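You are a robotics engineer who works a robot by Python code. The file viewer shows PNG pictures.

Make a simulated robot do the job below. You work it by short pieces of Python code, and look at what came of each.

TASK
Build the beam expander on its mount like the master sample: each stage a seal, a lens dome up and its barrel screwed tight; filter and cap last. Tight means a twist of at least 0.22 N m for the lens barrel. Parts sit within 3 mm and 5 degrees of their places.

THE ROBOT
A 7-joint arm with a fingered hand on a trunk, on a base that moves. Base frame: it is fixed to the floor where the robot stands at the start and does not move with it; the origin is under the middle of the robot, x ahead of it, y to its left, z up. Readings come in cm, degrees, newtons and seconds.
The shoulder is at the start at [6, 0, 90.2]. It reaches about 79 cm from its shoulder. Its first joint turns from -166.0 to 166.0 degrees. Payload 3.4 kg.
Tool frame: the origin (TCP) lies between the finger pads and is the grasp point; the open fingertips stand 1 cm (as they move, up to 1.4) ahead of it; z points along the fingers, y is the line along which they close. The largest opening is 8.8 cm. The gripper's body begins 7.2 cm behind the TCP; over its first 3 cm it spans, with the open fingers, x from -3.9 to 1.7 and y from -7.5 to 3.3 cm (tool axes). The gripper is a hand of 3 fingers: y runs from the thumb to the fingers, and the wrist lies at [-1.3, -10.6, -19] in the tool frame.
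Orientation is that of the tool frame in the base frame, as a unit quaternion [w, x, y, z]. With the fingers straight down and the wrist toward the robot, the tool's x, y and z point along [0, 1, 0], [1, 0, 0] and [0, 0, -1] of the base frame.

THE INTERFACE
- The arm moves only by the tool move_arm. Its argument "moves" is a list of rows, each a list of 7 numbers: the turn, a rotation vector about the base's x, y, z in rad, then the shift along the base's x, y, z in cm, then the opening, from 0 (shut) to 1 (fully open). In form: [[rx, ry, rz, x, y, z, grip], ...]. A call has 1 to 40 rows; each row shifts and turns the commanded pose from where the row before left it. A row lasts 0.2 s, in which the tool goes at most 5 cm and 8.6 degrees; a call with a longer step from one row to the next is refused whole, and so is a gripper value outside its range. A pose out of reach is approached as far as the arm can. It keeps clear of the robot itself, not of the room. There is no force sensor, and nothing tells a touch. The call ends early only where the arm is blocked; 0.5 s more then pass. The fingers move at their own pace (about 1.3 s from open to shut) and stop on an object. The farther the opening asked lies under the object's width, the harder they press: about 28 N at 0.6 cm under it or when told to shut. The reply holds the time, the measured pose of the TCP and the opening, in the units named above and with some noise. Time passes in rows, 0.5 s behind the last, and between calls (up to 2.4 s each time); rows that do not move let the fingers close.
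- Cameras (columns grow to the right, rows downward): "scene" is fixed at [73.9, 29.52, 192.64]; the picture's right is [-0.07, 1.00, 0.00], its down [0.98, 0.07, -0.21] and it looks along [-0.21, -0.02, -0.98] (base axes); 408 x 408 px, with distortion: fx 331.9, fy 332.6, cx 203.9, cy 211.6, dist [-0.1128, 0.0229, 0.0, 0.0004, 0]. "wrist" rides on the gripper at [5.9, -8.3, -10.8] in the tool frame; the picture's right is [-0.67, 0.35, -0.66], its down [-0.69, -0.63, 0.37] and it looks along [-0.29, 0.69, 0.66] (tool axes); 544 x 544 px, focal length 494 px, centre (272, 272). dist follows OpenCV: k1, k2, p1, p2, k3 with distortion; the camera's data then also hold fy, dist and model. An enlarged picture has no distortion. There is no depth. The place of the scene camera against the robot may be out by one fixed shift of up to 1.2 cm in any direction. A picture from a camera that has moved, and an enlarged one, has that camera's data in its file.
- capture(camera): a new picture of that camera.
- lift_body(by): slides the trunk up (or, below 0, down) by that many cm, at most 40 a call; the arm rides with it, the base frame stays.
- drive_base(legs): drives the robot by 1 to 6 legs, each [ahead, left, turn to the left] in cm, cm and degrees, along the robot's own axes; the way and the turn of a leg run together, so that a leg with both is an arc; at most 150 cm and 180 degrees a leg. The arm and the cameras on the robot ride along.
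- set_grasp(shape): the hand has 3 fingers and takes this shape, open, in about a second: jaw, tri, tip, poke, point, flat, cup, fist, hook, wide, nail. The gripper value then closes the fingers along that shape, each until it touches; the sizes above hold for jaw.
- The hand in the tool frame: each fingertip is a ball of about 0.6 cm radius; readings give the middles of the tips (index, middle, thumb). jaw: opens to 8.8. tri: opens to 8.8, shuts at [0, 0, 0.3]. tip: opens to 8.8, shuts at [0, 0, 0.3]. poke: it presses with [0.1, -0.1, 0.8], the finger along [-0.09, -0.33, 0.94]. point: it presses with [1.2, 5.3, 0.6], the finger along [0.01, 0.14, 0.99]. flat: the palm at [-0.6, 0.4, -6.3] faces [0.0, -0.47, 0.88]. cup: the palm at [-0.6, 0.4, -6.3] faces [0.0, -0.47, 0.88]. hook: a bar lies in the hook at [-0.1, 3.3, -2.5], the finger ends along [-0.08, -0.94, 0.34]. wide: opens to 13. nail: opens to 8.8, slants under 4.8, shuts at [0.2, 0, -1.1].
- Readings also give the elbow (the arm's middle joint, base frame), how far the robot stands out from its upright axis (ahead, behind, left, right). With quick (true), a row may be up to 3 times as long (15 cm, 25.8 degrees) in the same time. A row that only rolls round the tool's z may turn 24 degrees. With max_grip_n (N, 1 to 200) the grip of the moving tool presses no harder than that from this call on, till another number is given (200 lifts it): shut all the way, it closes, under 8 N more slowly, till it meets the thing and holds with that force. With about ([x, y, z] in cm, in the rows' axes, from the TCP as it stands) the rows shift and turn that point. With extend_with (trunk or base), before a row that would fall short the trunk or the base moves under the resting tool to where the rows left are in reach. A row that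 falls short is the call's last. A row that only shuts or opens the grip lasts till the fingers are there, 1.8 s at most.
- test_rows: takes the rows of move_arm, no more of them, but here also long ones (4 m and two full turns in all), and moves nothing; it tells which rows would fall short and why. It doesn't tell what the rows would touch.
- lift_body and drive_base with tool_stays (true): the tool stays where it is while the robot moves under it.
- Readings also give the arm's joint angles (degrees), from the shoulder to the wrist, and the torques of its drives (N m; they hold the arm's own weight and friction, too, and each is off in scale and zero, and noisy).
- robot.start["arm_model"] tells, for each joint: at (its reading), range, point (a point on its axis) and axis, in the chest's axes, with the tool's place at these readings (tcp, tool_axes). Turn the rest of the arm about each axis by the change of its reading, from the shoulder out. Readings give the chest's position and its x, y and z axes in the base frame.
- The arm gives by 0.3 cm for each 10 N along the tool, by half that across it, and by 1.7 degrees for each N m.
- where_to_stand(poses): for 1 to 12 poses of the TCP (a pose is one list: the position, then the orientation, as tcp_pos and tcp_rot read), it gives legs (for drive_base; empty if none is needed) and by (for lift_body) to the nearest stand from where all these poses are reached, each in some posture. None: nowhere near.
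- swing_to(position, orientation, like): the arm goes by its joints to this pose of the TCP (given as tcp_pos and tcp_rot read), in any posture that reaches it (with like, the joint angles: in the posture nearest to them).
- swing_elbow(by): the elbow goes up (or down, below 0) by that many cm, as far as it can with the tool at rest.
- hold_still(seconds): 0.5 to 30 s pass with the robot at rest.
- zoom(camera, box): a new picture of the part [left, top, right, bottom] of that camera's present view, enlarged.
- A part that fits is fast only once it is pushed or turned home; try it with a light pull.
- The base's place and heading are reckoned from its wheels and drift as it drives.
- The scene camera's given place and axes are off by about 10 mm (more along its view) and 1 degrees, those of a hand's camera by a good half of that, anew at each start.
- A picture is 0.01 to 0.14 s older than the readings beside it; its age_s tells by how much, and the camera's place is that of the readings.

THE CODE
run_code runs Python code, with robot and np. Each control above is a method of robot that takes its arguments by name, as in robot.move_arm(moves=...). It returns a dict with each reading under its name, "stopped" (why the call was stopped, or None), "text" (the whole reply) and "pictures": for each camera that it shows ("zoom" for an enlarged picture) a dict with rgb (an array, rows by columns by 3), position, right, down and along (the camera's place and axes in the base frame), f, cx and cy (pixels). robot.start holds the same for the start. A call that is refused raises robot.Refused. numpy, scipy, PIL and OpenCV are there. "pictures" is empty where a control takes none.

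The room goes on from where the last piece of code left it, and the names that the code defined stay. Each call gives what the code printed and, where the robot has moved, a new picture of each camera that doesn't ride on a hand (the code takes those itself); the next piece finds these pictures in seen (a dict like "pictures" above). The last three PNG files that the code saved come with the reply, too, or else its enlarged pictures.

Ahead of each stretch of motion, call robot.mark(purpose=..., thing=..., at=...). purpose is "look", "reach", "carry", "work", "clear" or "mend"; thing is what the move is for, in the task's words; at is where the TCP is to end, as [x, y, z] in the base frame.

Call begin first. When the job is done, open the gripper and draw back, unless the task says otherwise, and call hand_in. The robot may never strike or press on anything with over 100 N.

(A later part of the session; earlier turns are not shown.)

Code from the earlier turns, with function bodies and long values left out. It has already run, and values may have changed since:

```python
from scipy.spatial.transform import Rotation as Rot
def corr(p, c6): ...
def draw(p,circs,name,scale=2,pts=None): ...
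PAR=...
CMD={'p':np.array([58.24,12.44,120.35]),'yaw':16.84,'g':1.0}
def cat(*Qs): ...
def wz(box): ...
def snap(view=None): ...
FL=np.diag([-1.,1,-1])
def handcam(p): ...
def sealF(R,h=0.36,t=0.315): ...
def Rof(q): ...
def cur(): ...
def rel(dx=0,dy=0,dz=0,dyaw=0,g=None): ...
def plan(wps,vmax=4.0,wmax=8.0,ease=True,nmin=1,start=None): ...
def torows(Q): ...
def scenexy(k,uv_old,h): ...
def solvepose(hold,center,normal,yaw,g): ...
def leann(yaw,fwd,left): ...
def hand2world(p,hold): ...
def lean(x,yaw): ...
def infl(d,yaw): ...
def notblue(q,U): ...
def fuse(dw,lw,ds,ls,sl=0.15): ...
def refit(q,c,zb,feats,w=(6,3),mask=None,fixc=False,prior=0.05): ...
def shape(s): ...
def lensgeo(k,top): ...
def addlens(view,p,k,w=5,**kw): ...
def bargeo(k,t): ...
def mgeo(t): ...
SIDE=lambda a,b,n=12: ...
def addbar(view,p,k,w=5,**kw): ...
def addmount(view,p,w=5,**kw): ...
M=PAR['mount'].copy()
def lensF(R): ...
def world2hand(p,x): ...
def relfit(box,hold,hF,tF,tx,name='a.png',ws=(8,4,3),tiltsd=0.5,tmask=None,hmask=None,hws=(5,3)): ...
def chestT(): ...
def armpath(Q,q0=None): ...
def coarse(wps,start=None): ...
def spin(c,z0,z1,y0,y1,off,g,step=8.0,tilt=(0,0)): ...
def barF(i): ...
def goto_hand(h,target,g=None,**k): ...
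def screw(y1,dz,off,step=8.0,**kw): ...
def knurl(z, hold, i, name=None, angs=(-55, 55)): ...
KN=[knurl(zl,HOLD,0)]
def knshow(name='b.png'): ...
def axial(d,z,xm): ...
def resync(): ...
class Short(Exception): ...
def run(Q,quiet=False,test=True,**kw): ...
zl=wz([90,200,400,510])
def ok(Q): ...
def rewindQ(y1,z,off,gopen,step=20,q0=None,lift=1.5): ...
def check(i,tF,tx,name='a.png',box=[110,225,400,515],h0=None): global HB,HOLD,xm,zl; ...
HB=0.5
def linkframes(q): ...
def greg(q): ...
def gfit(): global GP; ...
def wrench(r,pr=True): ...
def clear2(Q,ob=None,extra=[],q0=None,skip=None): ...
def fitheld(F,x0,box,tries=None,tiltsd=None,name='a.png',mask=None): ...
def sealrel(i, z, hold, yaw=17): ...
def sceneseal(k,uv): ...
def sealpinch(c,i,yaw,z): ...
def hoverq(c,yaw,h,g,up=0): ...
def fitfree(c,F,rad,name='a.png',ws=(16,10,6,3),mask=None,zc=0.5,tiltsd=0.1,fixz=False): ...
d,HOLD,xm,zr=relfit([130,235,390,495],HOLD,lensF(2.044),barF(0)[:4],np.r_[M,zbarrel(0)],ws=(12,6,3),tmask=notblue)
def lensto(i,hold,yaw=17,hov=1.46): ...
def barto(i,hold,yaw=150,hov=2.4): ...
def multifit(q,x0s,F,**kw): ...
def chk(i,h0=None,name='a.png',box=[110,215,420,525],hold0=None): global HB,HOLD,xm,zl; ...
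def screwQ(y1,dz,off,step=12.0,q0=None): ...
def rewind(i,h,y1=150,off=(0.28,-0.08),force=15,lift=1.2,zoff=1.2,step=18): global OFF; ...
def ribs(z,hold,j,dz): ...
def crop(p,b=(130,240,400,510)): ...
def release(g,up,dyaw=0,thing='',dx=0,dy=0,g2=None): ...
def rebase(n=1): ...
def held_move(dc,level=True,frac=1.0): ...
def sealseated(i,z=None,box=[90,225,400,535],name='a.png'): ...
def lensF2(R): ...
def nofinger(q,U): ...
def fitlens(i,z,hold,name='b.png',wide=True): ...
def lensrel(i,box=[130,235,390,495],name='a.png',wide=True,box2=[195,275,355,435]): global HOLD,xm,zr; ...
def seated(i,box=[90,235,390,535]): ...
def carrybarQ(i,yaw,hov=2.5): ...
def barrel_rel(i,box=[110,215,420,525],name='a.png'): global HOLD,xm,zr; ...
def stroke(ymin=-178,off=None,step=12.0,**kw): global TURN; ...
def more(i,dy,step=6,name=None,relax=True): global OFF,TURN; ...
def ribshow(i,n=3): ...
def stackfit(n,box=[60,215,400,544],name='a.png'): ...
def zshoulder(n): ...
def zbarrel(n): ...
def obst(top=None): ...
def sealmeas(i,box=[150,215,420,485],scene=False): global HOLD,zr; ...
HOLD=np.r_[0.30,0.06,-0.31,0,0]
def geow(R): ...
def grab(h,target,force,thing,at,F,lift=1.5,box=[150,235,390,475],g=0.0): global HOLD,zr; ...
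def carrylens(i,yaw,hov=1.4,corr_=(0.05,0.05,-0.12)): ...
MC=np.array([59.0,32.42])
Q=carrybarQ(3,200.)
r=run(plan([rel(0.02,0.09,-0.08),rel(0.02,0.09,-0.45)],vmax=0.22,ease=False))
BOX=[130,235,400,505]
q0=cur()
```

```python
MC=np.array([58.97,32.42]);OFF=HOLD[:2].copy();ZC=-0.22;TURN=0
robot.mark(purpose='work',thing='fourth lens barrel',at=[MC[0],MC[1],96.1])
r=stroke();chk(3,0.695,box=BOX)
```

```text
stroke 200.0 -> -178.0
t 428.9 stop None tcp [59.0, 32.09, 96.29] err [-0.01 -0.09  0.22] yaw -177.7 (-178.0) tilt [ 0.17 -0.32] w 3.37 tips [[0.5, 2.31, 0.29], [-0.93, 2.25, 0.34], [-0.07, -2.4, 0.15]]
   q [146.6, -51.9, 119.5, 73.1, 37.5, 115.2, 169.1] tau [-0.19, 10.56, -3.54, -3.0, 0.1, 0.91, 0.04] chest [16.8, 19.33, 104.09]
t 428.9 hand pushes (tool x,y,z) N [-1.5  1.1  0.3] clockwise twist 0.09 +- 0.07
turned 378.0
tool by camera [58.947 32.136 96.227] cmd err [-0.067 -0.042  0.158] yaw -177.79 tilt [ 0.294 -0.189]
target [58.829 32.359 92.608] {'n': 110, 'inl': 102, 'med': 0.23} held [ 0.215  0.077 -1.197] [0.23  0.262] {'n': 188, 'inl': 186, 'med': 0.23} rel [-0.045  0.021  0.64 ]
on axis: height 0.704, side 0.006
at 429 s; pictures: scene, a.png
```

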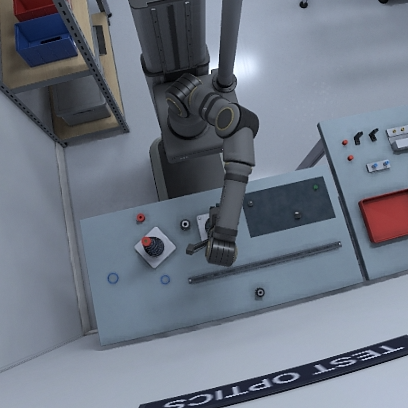

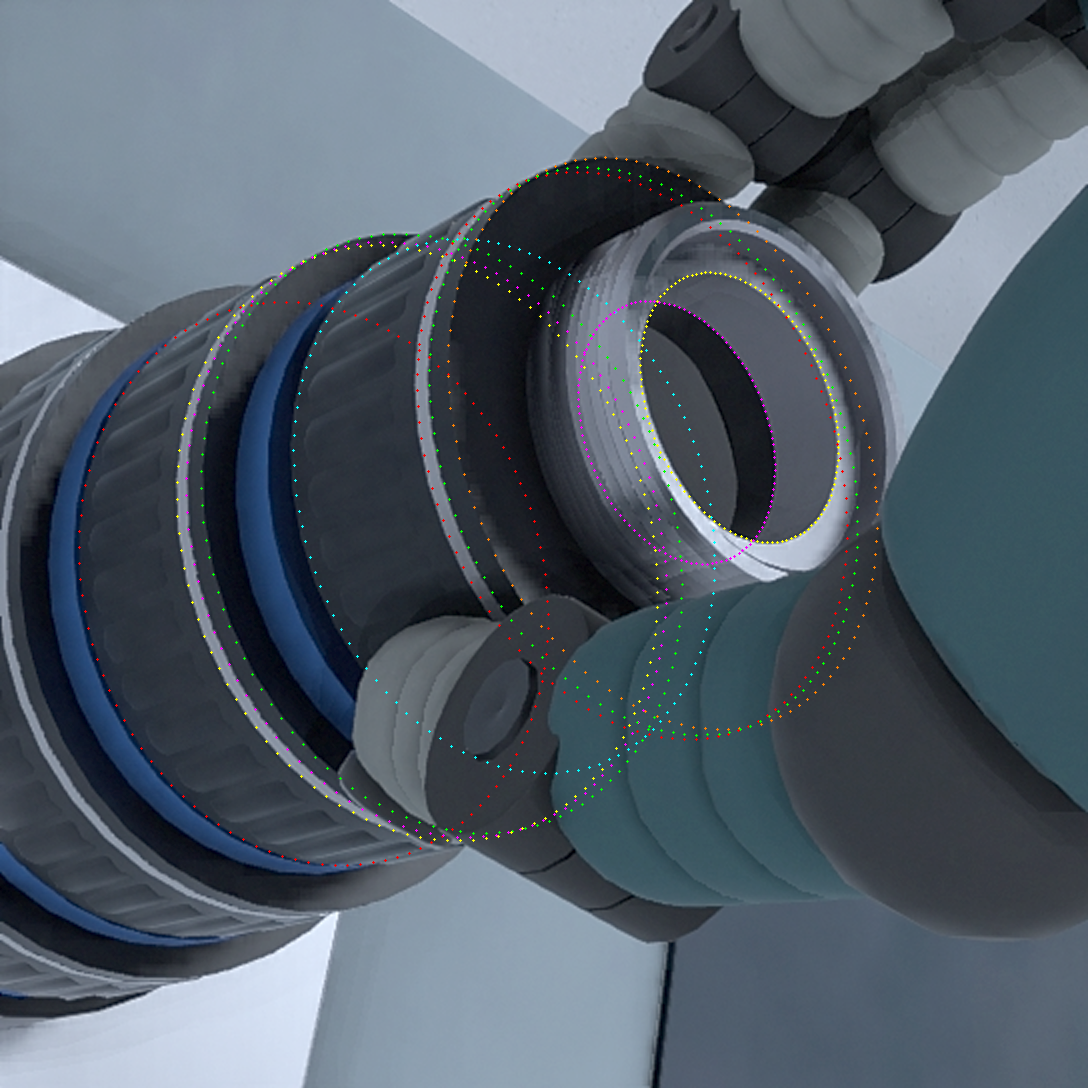

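```python
def rewind(i,h,y1=200,off=(0.22,0.03),force=15,lift=1.2,zoff=1.25,step=18,under=0.95):
    global OFF
    R=2.95-0.3*i;z=zshoulder(i)+h+zoff+ZC;gopen=(2*R+1.5)/8.8;good=False;gc=0.0 if under is None else max(0,(geow(R)-under)/8.8)
    for y in np.arange(y1,y1-100,-5.):
        for st in (step,12):
            Q=rewindQ(y,z,off,gopen,st,lift=lift);Q[-1,4]=gc
            Q=cat(Q,np.array([Q[-1],Q[-1]]))
            t=robot.test_rows(moves=torows(Q)[:40])['text']
            if t.startswith('every row'): good=True;break
            print(y,st,t[:200])
        if good: break
    OFF=np.array(off);r=run(Q,max_grip_n=force);wrench(r);return r
r=rewind(3,0.70,force=13);chk(3,0.70,name=None,box=BOX)
r=stroke();h2=chk(3,0.59,name=None,box=BOX)
if abs(h2-0.59)<0.04:
    r=rewind(3,0.59,force=13);chk(3,0.6,name=None,box=BOX)
    r=stroke();chk(3,0.485,box=BOX)
```

```text
t 436.7 stop None tcp [59.08, 32.2, 96.46] err [ 0.01 -0.02  0.23] yaw 200.0 (200.0) tilt [-0.13 -0.19] w 3.37 tips [[0.54, 2.26, 0.31], [-0.93, 2.25, 0.34], [-0.03, -2.44, 0.28]]
   q [34.6, 55.5, 66.4, 72.5, -34.0, 115.4, -153.4] tau [0.3, -10.48, 3.86, -2.52, 0.19, 0.46, 0.04] chest [16.67, 19.42, 104.12]
t 436.7 hand pushes (tool x,y,z) N [-0.9  0.2  0.1] clockwise twist 0.11 +- 0.07
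tool by camera [58.966 32.15  96.486] cmd err [-0.107 -0.074  0.256] yaw -159.80 tilt [-0.032 -0.192]
target [58.768 32.289 92.713] {'n': 115, 'inl': 104, 'med': 0.2} held [ 0.199  0.106 -1.366] [0.184 0.447] {'n': 188, 'inl': 180, 'med': 0.25} rel [-0.063  0.015  0.625]
on axis: height 0.710, side 0.001
stroke 200.0 -> -178.0
t 443.8 stop None tcp [59.09, 31.97, 96.45] err [ 0.08 -0.23  0.33] yaw -178.1 (-178.0) tilt [ 0.17 -0.48] w 3.4 tips [[0.72, 2.03, 0.28], [-0.82, 2.28, 0.24], [0.01, -2.42, 0.21]]
   q [147.0, -51.4, 120.2, 73.1, 36.8, 115.0, 169.7] tau [-1.07, 12.05, -2.43, -3.31, 0.82, 0.91, -0.07] chest [16.67, 19.39, 104.11]
t 443.8 hand pushes (tool x,y,z) N [-4.6  0.5 -0.4] clockwise twist 0.14 +- 0.07
turned 756.0
tool by camera [58.961 31.891 96.318] cmd err [-0.047 -0.31   0.196] yaw -178.02 tilt [ 0.295 -0.497]
target [58.868 32.29  92.596] {'n': 119, 'inl': 114, 'med': 0.24} held [ 0.396  0.044 -1.4  ] [0.128 0.257] {'n': 187, 'inl': 180, 'med': 0.24} rel [-0.044  0.019  0.536]
on axis: height 0.597, side 0.008
t 451.6 stop None tcp [58.98, 32.1, 96.4] err [-0.09 -0.12  0.28] yaw 200.0 (200.0) tilt [ 0.09 -0.07] w 3.46 tips [[0.49, 2.21, 0.27], [-0.87, 2.33, 0.31], [0.14, -2.42, 0.21]]
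   q [35.3, 56.3, 67.8, 73.0, -34.9, 115.5, -152.5] tau [0.54, -10.34, 4.17, -2.38, 0.14, 0.65, -0.01] chest [16.67, 19.42, 104.17]
t 451.6 hand pushes (tool x,y,z) N [-0.4  0.6 -0.5] clockwise twist 0.02 +- 0.07
tool by camera [58.958 32.048 96.436] cmd err [-0.115 -0.175  0.316] yaw -159.96 tilt [ 0.042 -0.134]
target [58.811 32.205 92.716] {'n': 118, 'inl': 106, 'med': 0.22} held [ 0.192  0.051 -1.406] [0.192 0.513] {'n': 186, 'inl': 177, 'med': 0.25} rel [-0.058  0.01   0.532]
on axis: height 0.610, side 0.005
stroke 200.0 -> -178.0
t 458.6 stop None tcp [58.92, 32.04, 96.47] err [-0.09 -0.16  0.46] yaw -177.9 (-178.0) tilt [ 0.01 -0.32] w 3.35 tips [[0.49, 2.21, 0.27], [-0.87, 2.33, 0.31], [0.1, -2.41, 0.23]]
   q [146.8, -51.9, 119.6, 72.9, 37.3, 115.5, 169.2] tau [-1.09, 13.08, -4.05, -4.07, 0.41, 1.19, -0.02] chest [16.68, 19.42, 104.14]
t 458.6 hand pushes (tool x,y,z) N [-3.7 -0.2 -5.2] clockwise twist 0.06 +- 0.07
turned 1134.0
tool by camera [58.895 31.996 96.489] cmd err [-0.113 -0.205  0.477] yaw -177.74 tilt [ 0.037 -0.255]
target [58.793 32.259 92.758] {'n': 117, 'inl': 109, 'med': 0.23} held [ 0.248  0.042 -1.513] [0.083 0.207] {'n': 194, 'inl': 183, 'med': 0.28} rel [-0.035  0.011  0.436]
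on axis: height 0.482, side 0.009
at 459 s; pictures: scene, a.png
```

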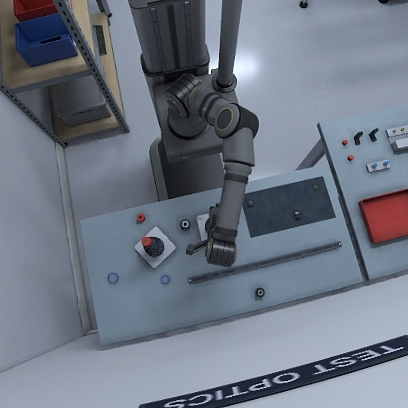

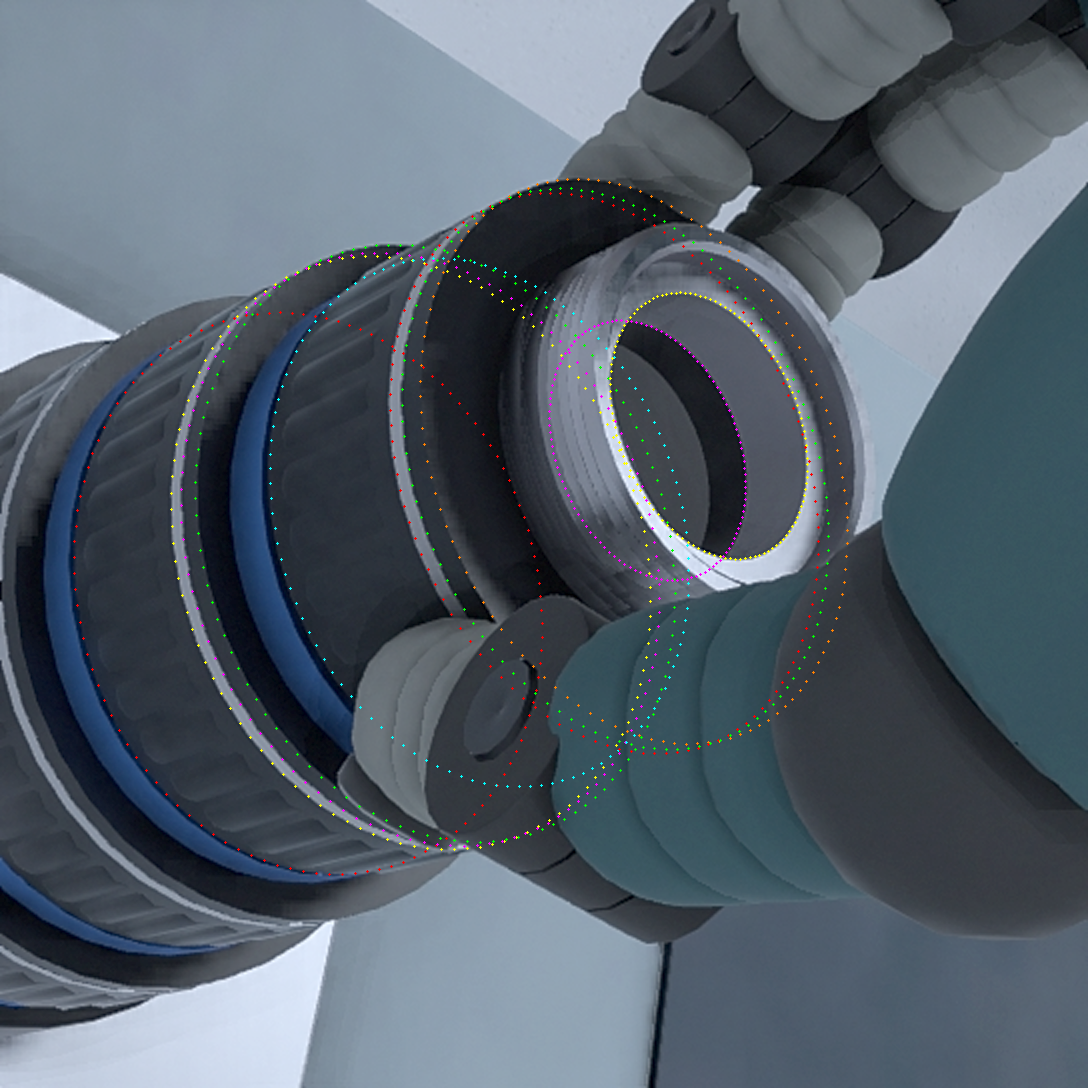

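```python
def torows(Q):
    P=np.round(Q[:,:3]-Q[0,:3],2)
    return [[*map(float,Rot.from_matrix(Rof(b)@Rof(a).T).as_rotvec()),*map(lambda v:round(float(v),2),pb-pa),float(np.clip(b[4],0,1))] for a,b,pa,pb in zip(Q[:-1],Q[1:],P[:-1],P[1:])]
ZC=-0.5
r=rewind(3,0.485,off=(0.28,-0.03),force=28,under=1.5);chk(3,0.49,name=None,box=BOX)
r=stroke(ymin=-85);chk(3,0.41,name=None,box=BOX);ZL=[zl]
```

```text
t 466.5 stop None tcp [58.97, 32.06, 96.19] err [-0.07 -0.09  0.46] yaw 200.2 (200.0) tilt [-0.16 -0.03] w 2.61 tips [[0.47, 2.1, 0.29], [-1.02, 2.13, 0.28], [0.1, -2.41, 0.23]]
   q [35.5, 56.3, 67.7, 73.2, -34.8, 115.4, -152.8] tau [0.48, -10.66, 4.54, -2.44, 0.18, 0.48, -0.04] chest [16.67, 19.41, 104.08]
t 466.5 hand pushes (tool x,y,z) N [-0.8 -0.2 -1.1] clockwise twist 0.02 +- 0.07
tool by camera [59.005 32.006 96.237] cmd err [-0.032 -0.141  0.503] yaw -159.87 tilt [-0.112 -0.023]
target [58.908 32.262 92.709] {'n': 116, 'inl': 106, 'med': 0.21} held [ 0.238 -0.064 -1.298] [-0.107  0.194] {'n': 196, 'inl': 181, 'med': 0.27} rel [-0.02  -0.005  0.45 ]
on axis: height 0.472, side 0.010
stroke 200.0 -> -85.0
t 471.9 stop None tcp [59.65, 32.17, 96.02] err [ 0.4  -0.24  0.37] yaw -84.2 (-85.0) tilt [0.34 0.13] w 3.01 tips [[0.49, 1.95, 0.32], [-0.92, 2.21, 0.32], [0.14, -2.45, 0.24]]
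   q [120.4, -30.3, 124.5, 99.8, -11.1, 73.4, 111.1] tau [-1.61, 8.06, -1.13, -1.72, 0.89, 1.71, -0.04] chest [16.71, 19.42, 104.13]
t 471.9 hand pushes (tool x,y,z) N [-8.4 -3.7  0.6] clockwise twist 0.28 +- 0.09
turned 1419.0
tool by camera [59.615 32.162 96.06 ] cmd err [ 0.364 -0.253  0.406] yaw -84.29 tilt [0.395 0.223]
target [59.091 32.162 92.694] {'n': 112, 'inl': 104, 'med': 0.23} held [ 0.16  -0.21  -0.875] [-1.448 -2.141] {'n': 108, 'inl': 58, 'med': 0.67} rel [0.321 0.108 0.71 ]
on axis: height 0.382, side 0.222
at 472 s; pictures: scene, 968_zoom.png, 973_zoom.png
```

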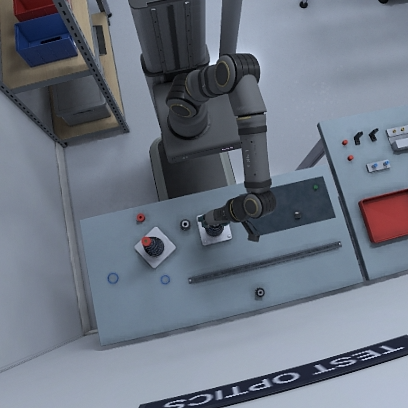

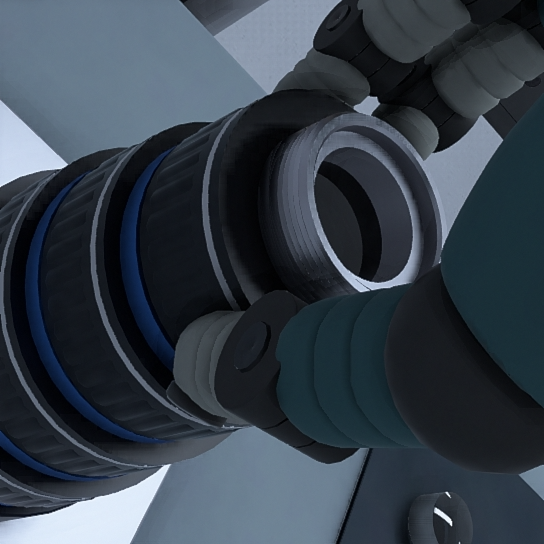

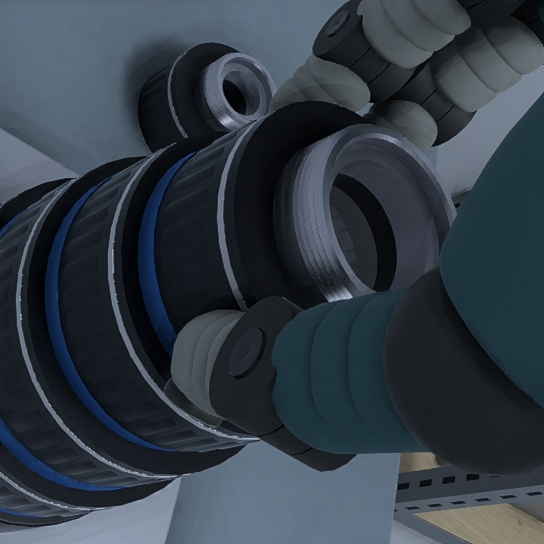

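```python
def chk(i,h0=None,name='a.png',box=None,hold0=None):
    global HOLD,zl,xm,HB
    box=box or BOX
    snap();zl=wz(box);qw=corr(zl,PAR['cw']);tF=barF(i-1)[:4];h0=h0 or HB
    hs=[HOLD]+([np.array(hold0,float)] if hold0 is not None else [])+[np.r_[a,b,HOLD[2]+dz,0,0] for a in (0.2,0.4,0.6) for b in (-0.1,0.05) for dz in (0,)]
    HOLD,i2=multifit(handcam(zl),hs+[HOLD+[0,0,dz,0,0] for dz in(-0.15,0.15)],barF(i),ws=(8,5,3),tiltsd=1.0)
    xb=hand2world(zl,HOLD)
    xm,i1=multifit(qw,[np.r_[xb[:2],xb[2]-1.773-h0+dz,0,0] for dz in (0,-0.12,0.12)]+[np.r_[M,zbarrel(i-1),0,0]],tF,ws=(8,5,3),tiltsd=0.1,mask=notblue)
    print('target',xm[:3],i1,'held',HOLD[:3],np.degrees(xb[3:]),i2,'rel',xb[:3]-xm[:3]-[0,0,1.773])
    HB=axial(xb[:3]-xm[:3]-[0,0,1.773],zl,xm);KN.append(knurl(zl,HOLD,i))
    if name: draw(qw,[(xm[:2],f[0],xm[2]+f[1]) for f in tF]+[(xb[:2],f[0],xb[2]+f[1]) for f in barF(i)],name)
    return HB
HOLD=np.r_[0.5,-0.05,-1.3,0,0];chk(3,0.41);ZL=[zl]
```

```text
tool by camera [59.615 32.162 96.06 ] cmd err [ 0.364 -0.253  0.406] yaw -84.29 tilt [0.395 0.223]
target [59.089 32.159 92.687] {'n': 114, 'inl': 105, 'med': 0.23} held [ 0.473 -0.162 -1.162] [ 0.062 -0.166] {'n': 189, 'inl': 165, 'med': 0.25} rel [0.018 0.033 0.427]
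on axis: height 0.378, side 0.001
at 472 s; pictures: a.png
```

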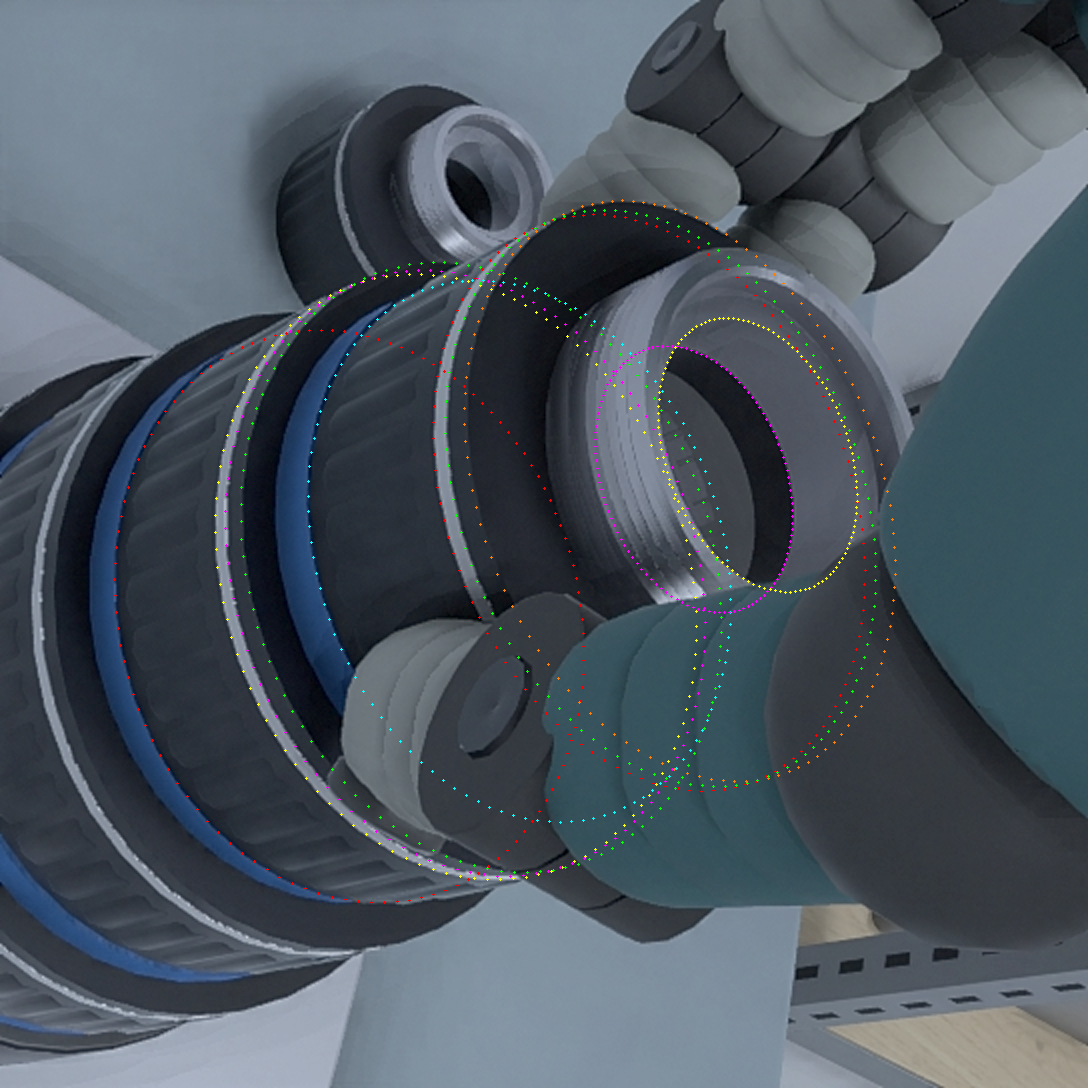

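```python
OFF=np.array([0.42,-0.12])
for k in range(3):
    tw=more(3,22)
    if tw>0.44: break
ribshow(3)
```

```text
t 473.4 stop None tcp [59.71, 31.94, 96.03] err [ 0.35 -0.23  0.38] yaw -106.7 (-107.0) tilt [ 0.19 -0.26] w 2.8 tips [[0.51, 1.69, 0.35], [-0.92, 2.21, 0.32], [0.39, -2.3, 0.23]]
   q [127.3, -40.6, 122.7, 88.6, 1.5, 87.2, 119.8] tau [-2.12, 8.47, -0.87, -2.4, 1.32, 2.02, -0.16] chest [16.77, 19.3, 104.1]
t 473.4 hand pushes (tool x,y,z) N [-9.6 -2.7  1.7] clockwise twist 0.28 +- 0.09
turned 1441.0
tool by camera [59.598 31.862 95.981] cmd err [ 0.237 -0.313  0.334] yaw -106.63 tilt [ 0.29  -0.294]
target [58.82  32.15  92.586] {'n': 114, 'inl': 110, 'med': 0.23} held [ 0.721 -0.251 -1.1  ] [-0.169 -0.595] {'n': 160, 'inl': 137, 'med': 0.25} rel [0.104 0.082 0.509]
on axis: height 0.344, side 0.005
t 474.9 stop None tcp [59.81, 31.45, 96.02] err [ 0.46 -0.51  0.38] yaw -128.5 (-129.0) tilt [ 0.5 -0.3] w 2.82 tips [[0.47, 1.51, 0.33], [-0.84, 2.13, 0.29], [0.01, -2.43, 0.25]]
   q [134.2, -47.2, 121.0, 80.4, 12.5, 99.2, 131.7] tau [-2.65, 9.97, -1.05, -2.2, 1.19, 2.78, -0.13] chest [16.82, 19.28, 104.1]
t 474.9 hand pushes (tool x,y,z) N [-12.    1.6  -0.2] clockwise twist 0.28 +- 0.08
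turned 1463.0
tool by camera [59.576 31.45  95.88 ] cmd err [ 0.228 -0.509  0.24 ] yaw -128.51 tilt [ 0.431 -0.276]
target [58.809 32.196 92.502] {'n': 115, 'inl': 111, 'med': 0.22} held [ 0.741 -0.228 -0.948] [-0.902 -0.678] {'n': 96, 'inl': 47, 'med': 0.72} rel [ 0.251 -0.154  0.641]
on axis: height 0.379, side 0.206
t 476.3 stop None tcp [59.43, 31.17, 96.07] err [ 0.24 -0.61  0.44] yaw -150.9 (-151.0) tilt [ 0.75 -0.31] w 2.72 tips [[0.47, 1.51, 0.33], [-0.78, 2.21, 0.32], [0.35, -2.11, 0.32]]
   q [141.3, -50.5, 120.6, 75.0, 22.9, 108.5, 147.1] tau [-3.95, 10.9, -0.34, -4.24, 2.11, 1.73, -0.29] chest [16.66, 19.22, 104.19]
t 476.3 hand pushes (tool x,y,z) N [-12.   -1.8   0.4] clockwise twist 0.14 +- 0.07
turned 1485.0
tool by camera [59.286 31.171 96.134] cmd err [ 0.099 -0.612  0.499] yaw -150.86 tilt [ 0.738 -0.326]
target [58.925 32.028 92.437] {'n': 33, 'inl': 24, 'med': 0.49} held [ 0.86  -0.199 -1.169] [ 0.135 -1.072] {'n': 84, 'inl': 39, 'med': 0.74} rel [ 0.035 -0.023  0.737]
on axis: height 0.688, side 0.018
at 476 s; pictures: scene, b.png
```

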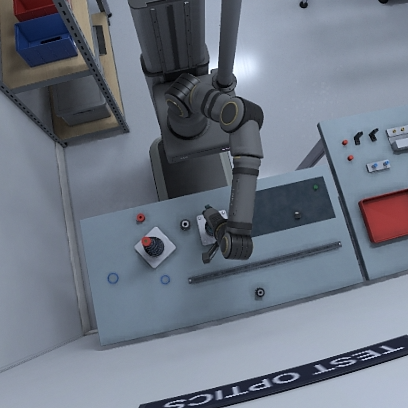

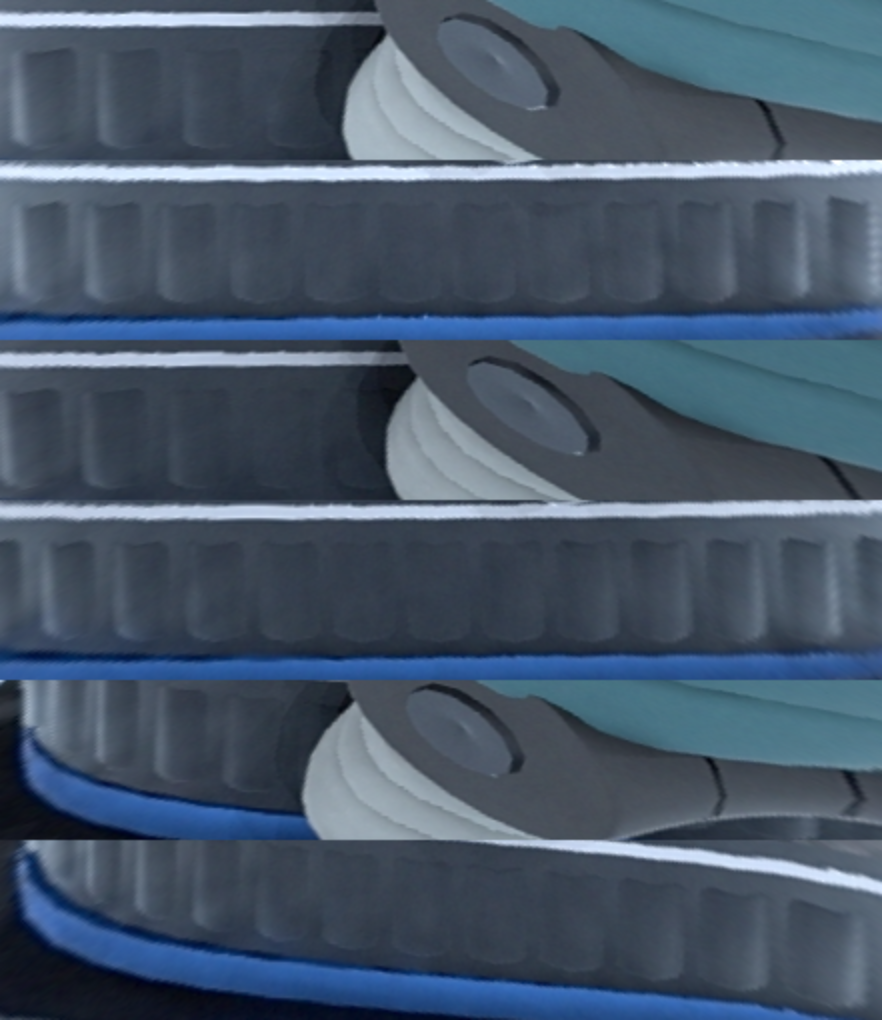

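```python
robot.mark(purpose='mend',thing='fourth lens barrel',at=[MC[0],MC[1],96.1])
ZC=-0.42
r=rewind(3,0.40,y1=-70,off=(0.08,0.0),force=24,under=1.3,zoff=1.25)
HOLD=np.r_[0.1,0,-1.25,0,0];chk(3,0.40);ZL=[zl]
```

```text
t 481.1 stop None tcp [59.1, 32.32, 96.02] err [ 0.05 -0.13  0.29] yaw -69.7 (-70.0) tilt [0.34 0.06] w 2.9 tips [[0.55, 2.19, 0.3], [-0.83, 2.16, 0.46], [0.12, -2.38, 0.27]]
   q [111.8, -24.8, 119.2, 107.8, -17.2, 64.2, 103.9] tau [-1.06, 7.23, -2.06, -3.88, -0.11, 0.22, -0.05] chest [16.63, 19.44, 104.17]
t 481.1 hand pushes (tool x,y,z) N [-1.5 -2.8 -1.4] clockwise twist -0.05 +- 0.09
tool by camera [58.928 32.28  96.115] cmd err [-0.117 -0.167  0.385] yaw -69.62 tilt [0.275 0.011]
target [58.911 32.162 92.633] {'n': 103, 'inl': 94, 'med': 0.19} held [ 0.017  0.004 -1.285] [-0.047  0.184] {'n': 209, 'inl': 195, 'med': 0.2} rel [0.    0.013 0.416]
on axis: height 0.400, side 0.002
at 481 s; pictures: scene, a.png
```

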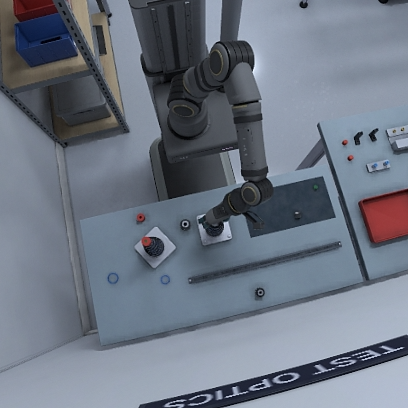

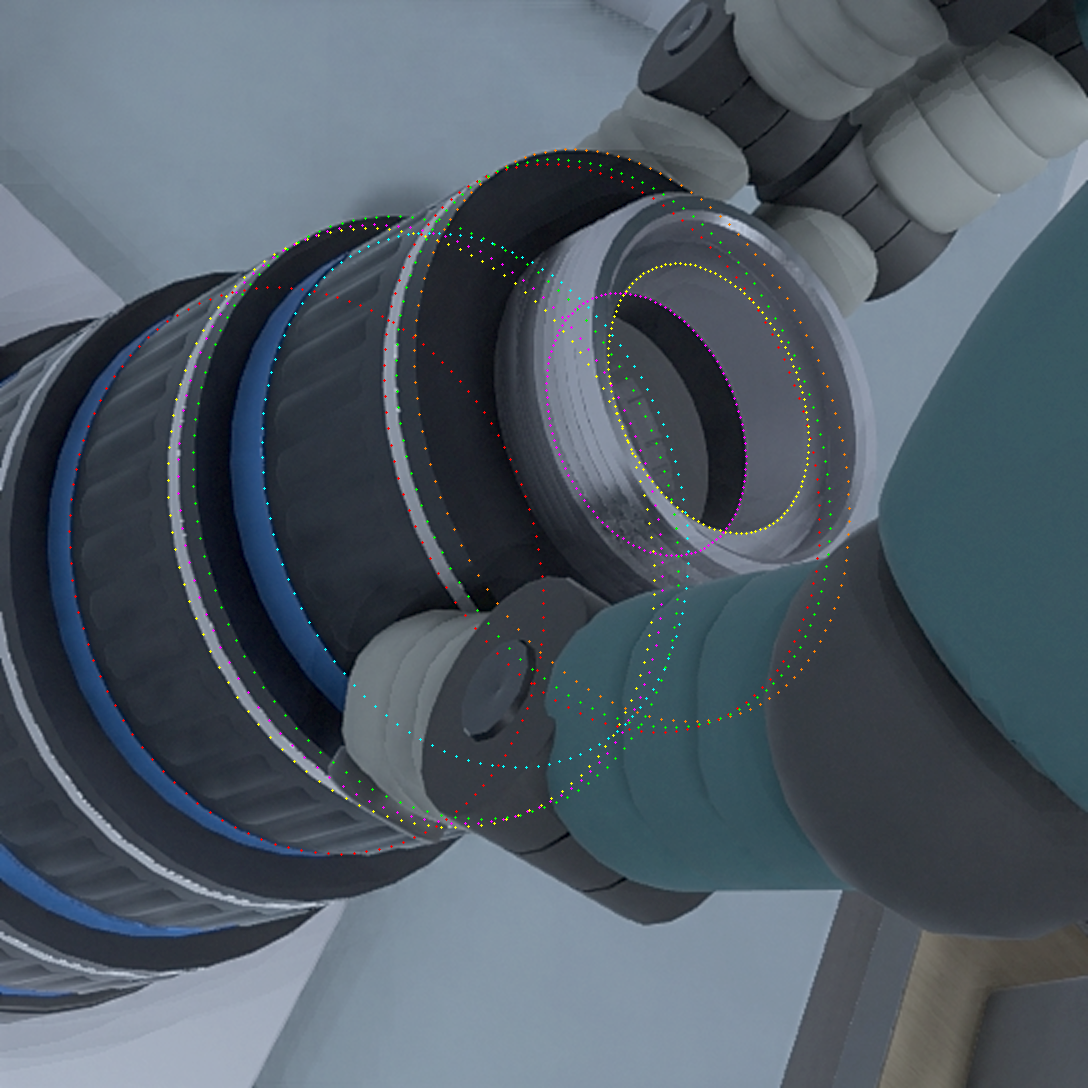

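```python
robot.mark(purpose='work',thing='fourth lens barrel',at=[MC[0],MC[1],96.1])
for k in range(2):
    tw=more(3,16,step=5.5,relax=False)
    if tw>0.44: break
ribshow(3)
```

```text
t 482.4 stop None tcp [59.14, 32.26, 96.1] err [ 0.09 -0.17  0.37] yaw -85.1 (-86.0) tilt [ 0.   -0.11] w 2.97 tips [[0.7, 2.16, 0.38], [-0.83, 2.16, 0.46], [-0.36, -2.4, 0.17]]
   q [117.9, -32.3, 120.9, 99.7, -8.4, 74.0, 109.6] tau [-0.92, 7.8, -1.61, -3.35, 0.56, 1.25, -0.06] chest [16.7, 19.29, 104.11]
t 482.4 hand pushes (tool x,y,z) N [-5.2 -3.6 -0.5] clockwise twist 0.22 +- 0.09
turned 1501.0
tool by camera [59.051 32.324 96.137] cmd err [ 0.001 -0.102  0.412] yaw -84.97 tilt [-0.043 -0.093]
target [58.877 32.233 92.691] {'n': 108, 'inl': 100, 'med': 0.23} held [ 0.138 -0.019 -1.262] [-0.073  0.131] {'n': 219, 'inl': 198, 'med': 0.23} rel [0.001 0.006 0.404]
on axis: height 0.397, side 0.002
t 483.6 stop None tcp [59.11, 32.21, 96.12] err [ 0.06 -0.19  0.4 ] yaw -100.8 (-102.0) tilt [ 0.33 -0.15] w 3.07 tips [[0.73, 2.17, 0.29], [-0.83, 2.16, 0.46], [-0.05, -2.39, 0.2]]
   q [123.6, -37.7, 122.0, 92.5, -1.4, 83.7, 117.5] tau [-0.75, 8.82, -2.27, -3.68, 0.47, 1.38, 0.11] chest [16.68, 19.33, 103.96]
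t 483.6 hand pushes (tool x,y,z) N [-5.  -2.6 -1.4] clockwise twist 0.40 +- 0.09
turned 1517.0
tool by camera [59.027 32.134 96.19 ] cmd err [-0.021 -0.269  0.469] yaw -100.61 tilt [ 0.441 -0.142]
target [58.853 32.107 92.727] {'n': 100, 'inl': 96, 'med': 0.04} held [ 0.129 -0.034 -1.278] [-0.099  0.001] {'n': 197, 'inl': 174, 'med': 0.22} rel [0.006 0.003 0.404]
on axis: height 0.396, side 0.002
at 484 s; pictures: scene, b.png
```

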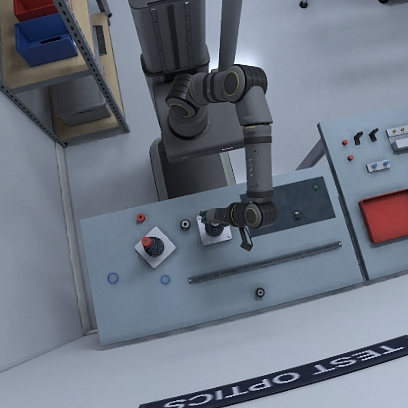

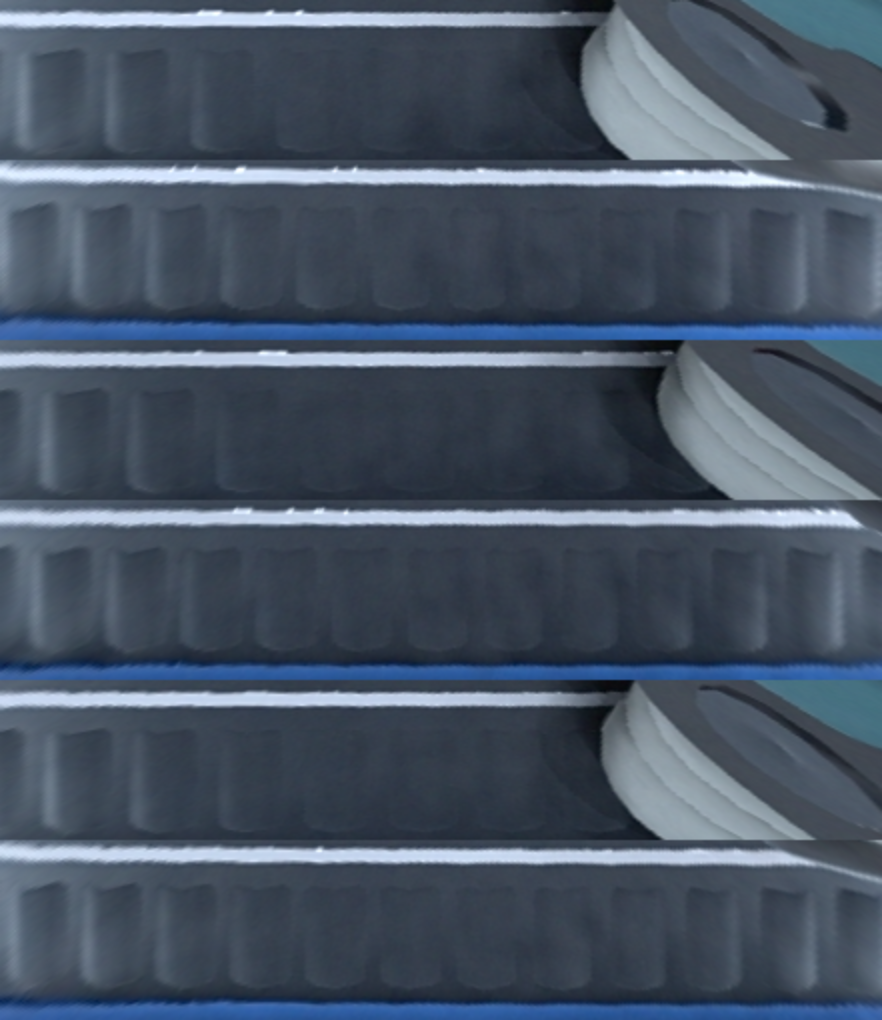

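```python
tw=more(3,16,step=5.5,relax=False);ribshow(3)
```

```text
t 484.7 stop None tcp [59.17, 32.11, 96.13] err [ 0.13 -0.27  0.41] yaw -116.8 (-118.0) tilt [ 0.45 -0.11] w 3.07 tips [[0.51, 2.06, 0.37], [-1.05, 2.18, 0.36], [0.1, -2.42, 0.26]]
   q [129.1, -43.6, 121.2, 85.2, 7.0, 93.2, 125.4] tau [-1.52, 9.48, -2.37, -3.71, 0.79, 1.25, 0.13] chest [16.67, 19.31, 103.97]
t 484.7 hand pushes (tool x,y,z) N [-5.4 -3.1 -0.5] clockwise twist 0.41 +- 0.08
turned 1533.0
tool by camera [59.174 32.201 96.105] cmd err [ 0.133 -0.182  0.389] yaw -116.70 tilt [ 0.444 -0.192]
target [58.936 32.274 92.669] {'n': 101, 'inl': 92, 'med': 0.23} held [ 0.209 -0.038 -1.263] [-0.169  0.042] {'n': 201, 'inl': 185, 'med': 0.26} rel [ 0.001 -0.008  0.391]
on axis: height 0.395, side 0.007
at 485 s; pictures: scene, b.png
```

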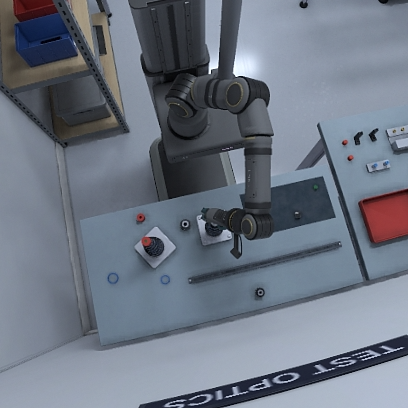

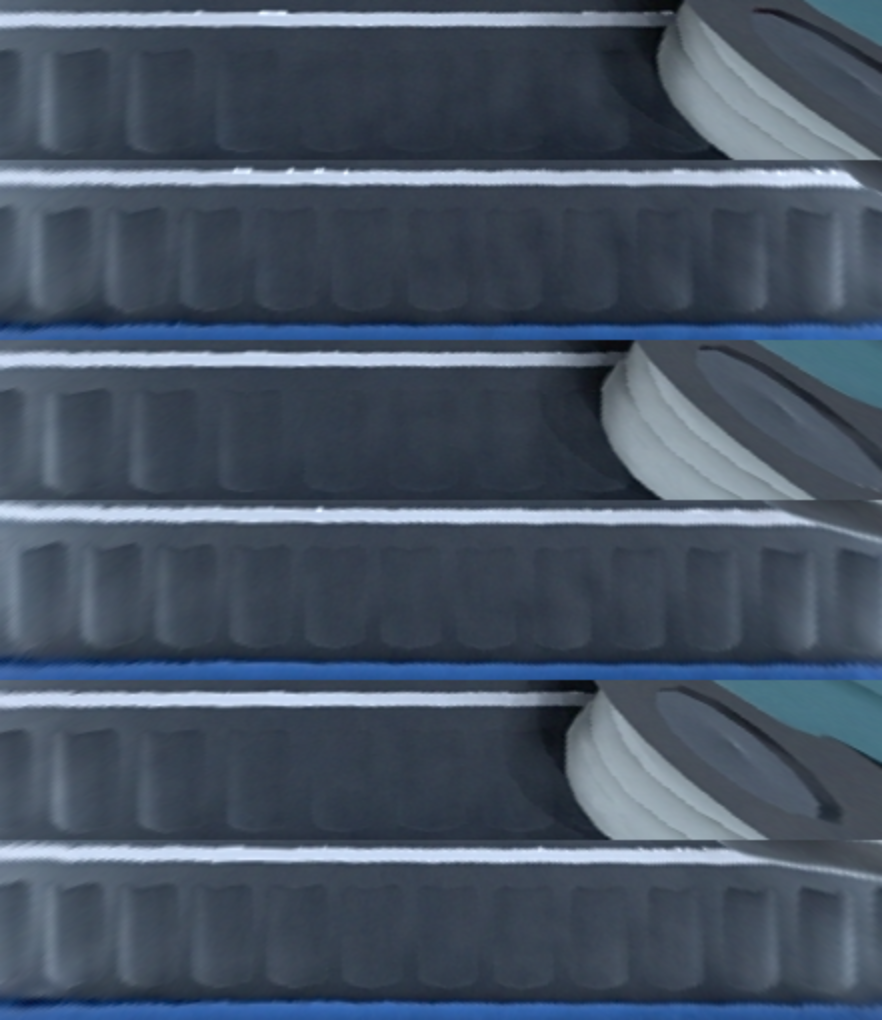

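```python
STAGE=4;LENSON=0
r=release(0.65,3.5,14,'fourth lens barrel',g2=0.9)
stackfit(3,box=[90,235,390,535]);e=rebase()
```

```text
t 487.4 stop None tcp [59.09, 32.34, 99.58] err [ 0.05 -0.04  0.36] yaw -103.8 (-104.0) tilt [ 0.34 -0.04] w 8.07 tips [[0.53, 4.52, 0.31], [-0.85, 4.64, 0.3], [0.02, -4.72, 0.17]]
   q [123.9, -36.3, 119.8, 87.9, -1.5, 90.4, 117.3] tau [-0.04, 8.47, -3.45, -3.58, -0.46, 0.32, 0.03] chest [16.66, 19.33, 104.15]
tool by camera [58.946 32.252 99.554] cmd err [-0.095 -0.131  0.338] yaw -103.78 tilt [ 0.285 -0.028]
3 [58.834 32.176 94.749] [-0.243  0.29 ] {'n': 232, 'inl': 231, 'med': 0.21}
2 [58.846 32.191 92.597] [0.089 0.078] {'n': 127, 'inl': 120, 'med': 0.24}
on axis: height 0.409, side 0.004
offset [-0.023 -0.087  0.351]
at 487 s; pictures: scene, a.png
```

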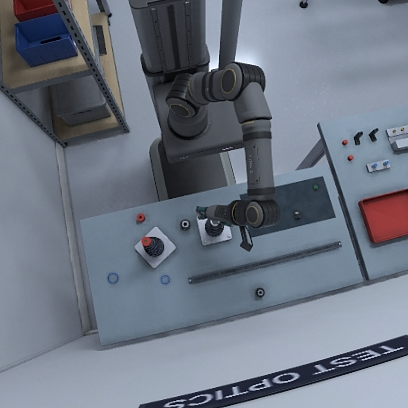

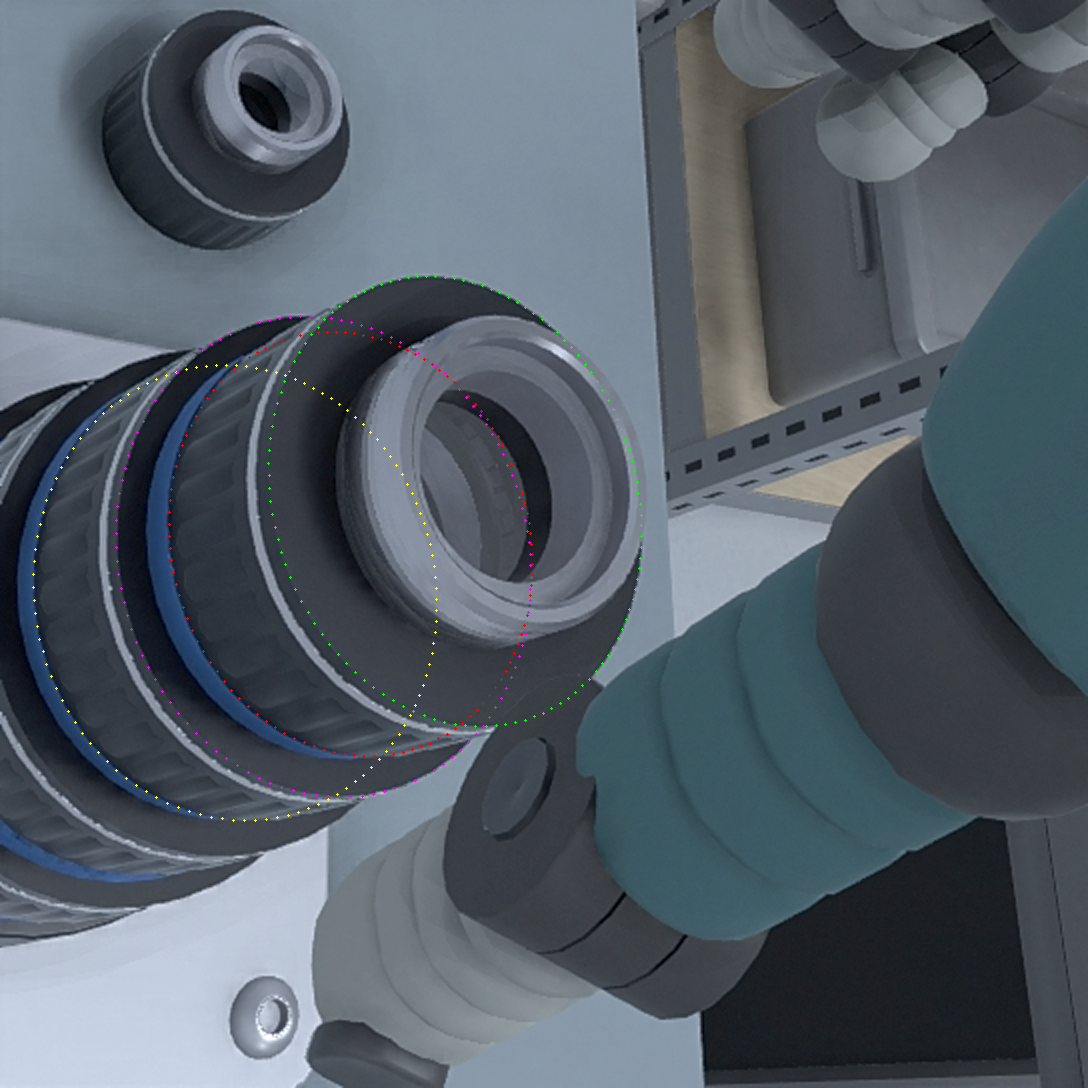

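```python
CMD['p']=CMD['p']+[-0.02,-0.06,0.33];CMD['yaw']+=0.2
c=np.r_[PAR['seal5'],85.05];g=4.35/8.8;yf=20.
q=hoverq(c,yf,(-0.05,0,0.42),g,2.2);q0=cur();S0_=q0.copy();S0_[4]=1
WA=[[66,31,101,-70,0.9,0,0],[77,22,100,-25,0.7,0,0],[81,8,96,10,0.55,0,0],np.r_[q[:2]+[0.4,0.8],q[2]+3,yf,g,0,0],q]
WB=[[56,25,101,-60,0.85,0,0],[54,13,100,-15,0.65,0,0],[63,1.5,97,12,0.55,0,0],np.r_[q[:2]+[-1.2,0],q[2]+3,yf,g,0,0],q]
for W in (WA,WB):
    Q=plan(W,start=S0_);Qd=cat(Q,plan([q-[0,0,2.3,0,0,0,0]],start=q))
    t=robot.test_rows(moves=torows(Qd))['text'];print(t[:50],clear2(Qd,skip=(1,99)))
```

```text
would fall short: row 14, 15, 16, 17, 18 (row 14:  ('n', 20, 'sample', (2.8, 16, [5.9, -8.3, -10.8]), 'stack', (2.6, 0, [0, np.float64(4.954610197360323), 0.0]), 'forearm', (-2.0, 20), 'ikerr', 28.33, array([164., -84.,  96.,  78., 122.,  84., -89.]))
every row is in reach
fingertips at the last pose, ('n', 22, 'sample', (5.9, 22, [5.9, -8.3, -10.8]), 'stack', (2.3, 1, [0, np.float64(-4.8333063889944405), 0.0]), 'forearm', (8.7, 22), 'ikerr', 0.0, array([ 29.,  61., -30.,  62.,  71.,  53., -85.]))
at 487 s; pictures: scene
```

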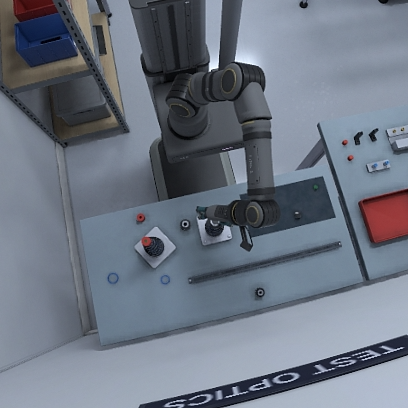

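```python
robot.mark(purpose='reach',thing='fifth seal',at=list(q[:3]-[0,0,2.2]))
Q=plan([[56,25,101,-62,0.9,0,0],[54,13,100,-17,0.95,0,0],[65,1.0,96.5,14,1.0,0,0]]);print(ok(Q),clear2(Q,skip=(1,99)))
r=run(Q);print(r['elbow'])
shape('nail')
Q=plan([np.r_[q[:2]+[-1.2,0],q[2]+3,yf,g,0,0],q]);Qd=cat(Q,plan([q-[0,0,2.3,0,0,0,0]],start=q))
t=robot.test_rows(moves=torows(Qd))['text'];print(t[:50],clear2(Qd))
```

```text
True ('n', 17, 'sample', (4.7, 14, [0, np.float64(4.891579446686232), 0.0]), 'stack', (2.1, 1, [0, np.float64(-4.5600000000000005), 0.0]), 'forearm', (18.7, 16), 'ikerr', 0.0, array([ 18.,  24., -42., 101.,  60.,  52., -87.]))
t 491.8 stop None tcp [64.9, 0.97, 96.59] err [-0.1  -0.03  0.09] yaw 14.2 (14.0) tilt [-0.09  0.07] w 8.21 tips [[0.52, 4.77, 0.34], [-0.85, 4.91, 0.3], [0.01, -4.97, 0.13]]
   q [109.3, 81.0, 103.4, 100.0, -75.5, 64.7, -4.9] tau [-0.09, -9.04, 6.48, -0.88, 0.06, -0.33, 0.03] chest [16.68, 19.28, 103.86]
[24.5, -4.45, 109.03]
t 492.7 stop None tcp [65.03, 1.01, 96.72] err [0.03 0.01 0.22] yaw 14.2 (14.0) tilt [-0.25  0.05] w 8.31 tips [[0.07, 5.06, 0.14], [-0.59, -0.33, -3.84], [0.01, -4.97, 0.13]]
   q [109.2, 80.9, 103.5, 100.0, -75.4, 64.7, -4.8] tau [0.32, -8.32, 6.2, -0.65, 0.05, -0.33, 0.02] chest [16.69, 19.28, 103.86]
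every row is in reach
fingertips at the last pose, ('n', 7, 'sample', (5.9, 7, [5.9, -8.3, -10.8]), 'stack', (25.5, 0, [5.9, -8.3, -10.8]), 'forearm', (12.4, 7), 'ikerr', 0.0, array([ 79.,  82.,  77.,  62., -59.,  48., -29.]))
at 493 s; pictures: scene
```

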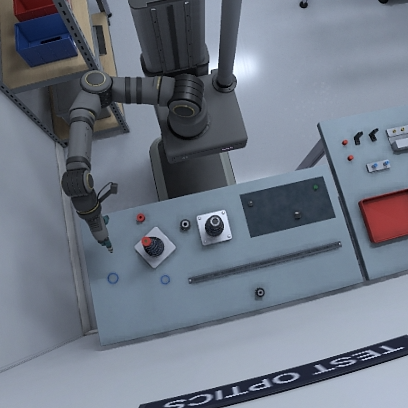

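```python
r=run(Q);print(r['elbow'])
x,h,z=fitfree(c,sealF(1.75,0.37),2.6,zc=0.2)
```

```text
t 494.4 stop None tcp [78.08, 0.56, 86.94] err [0.14 0.06 0.11] yaw 20.0 (20.0) tilt [-0.22  0.29] w 4.27 tips [[0.07, 2.81, -0.98], [-0.75, -0.33, -4.01], [0.11, -2.78, -1.13]]
   q [78.9, 88.4, 93.1, 60.9, -75.2, 59.4, -24.7] tau [0.76, -11.53, 5.22, 0.58, 0.09, -0.35, 0.04] chest [16.59, 19.27, 103.06]
[37.66, -0.26, 104.1]
tool by camera [77.991  0.548 87.012] cmd err [0.054 0.043 0.182] yaw 19.93 tilt [-0.105  0.4  ]
world [77.934  0.632 85.055] {'n': 179, 'inl': 169, 'med': 0.42} hand [-0.128 -0.112 -1.95 ]
at 494 s; pictures: scene, a.png
```

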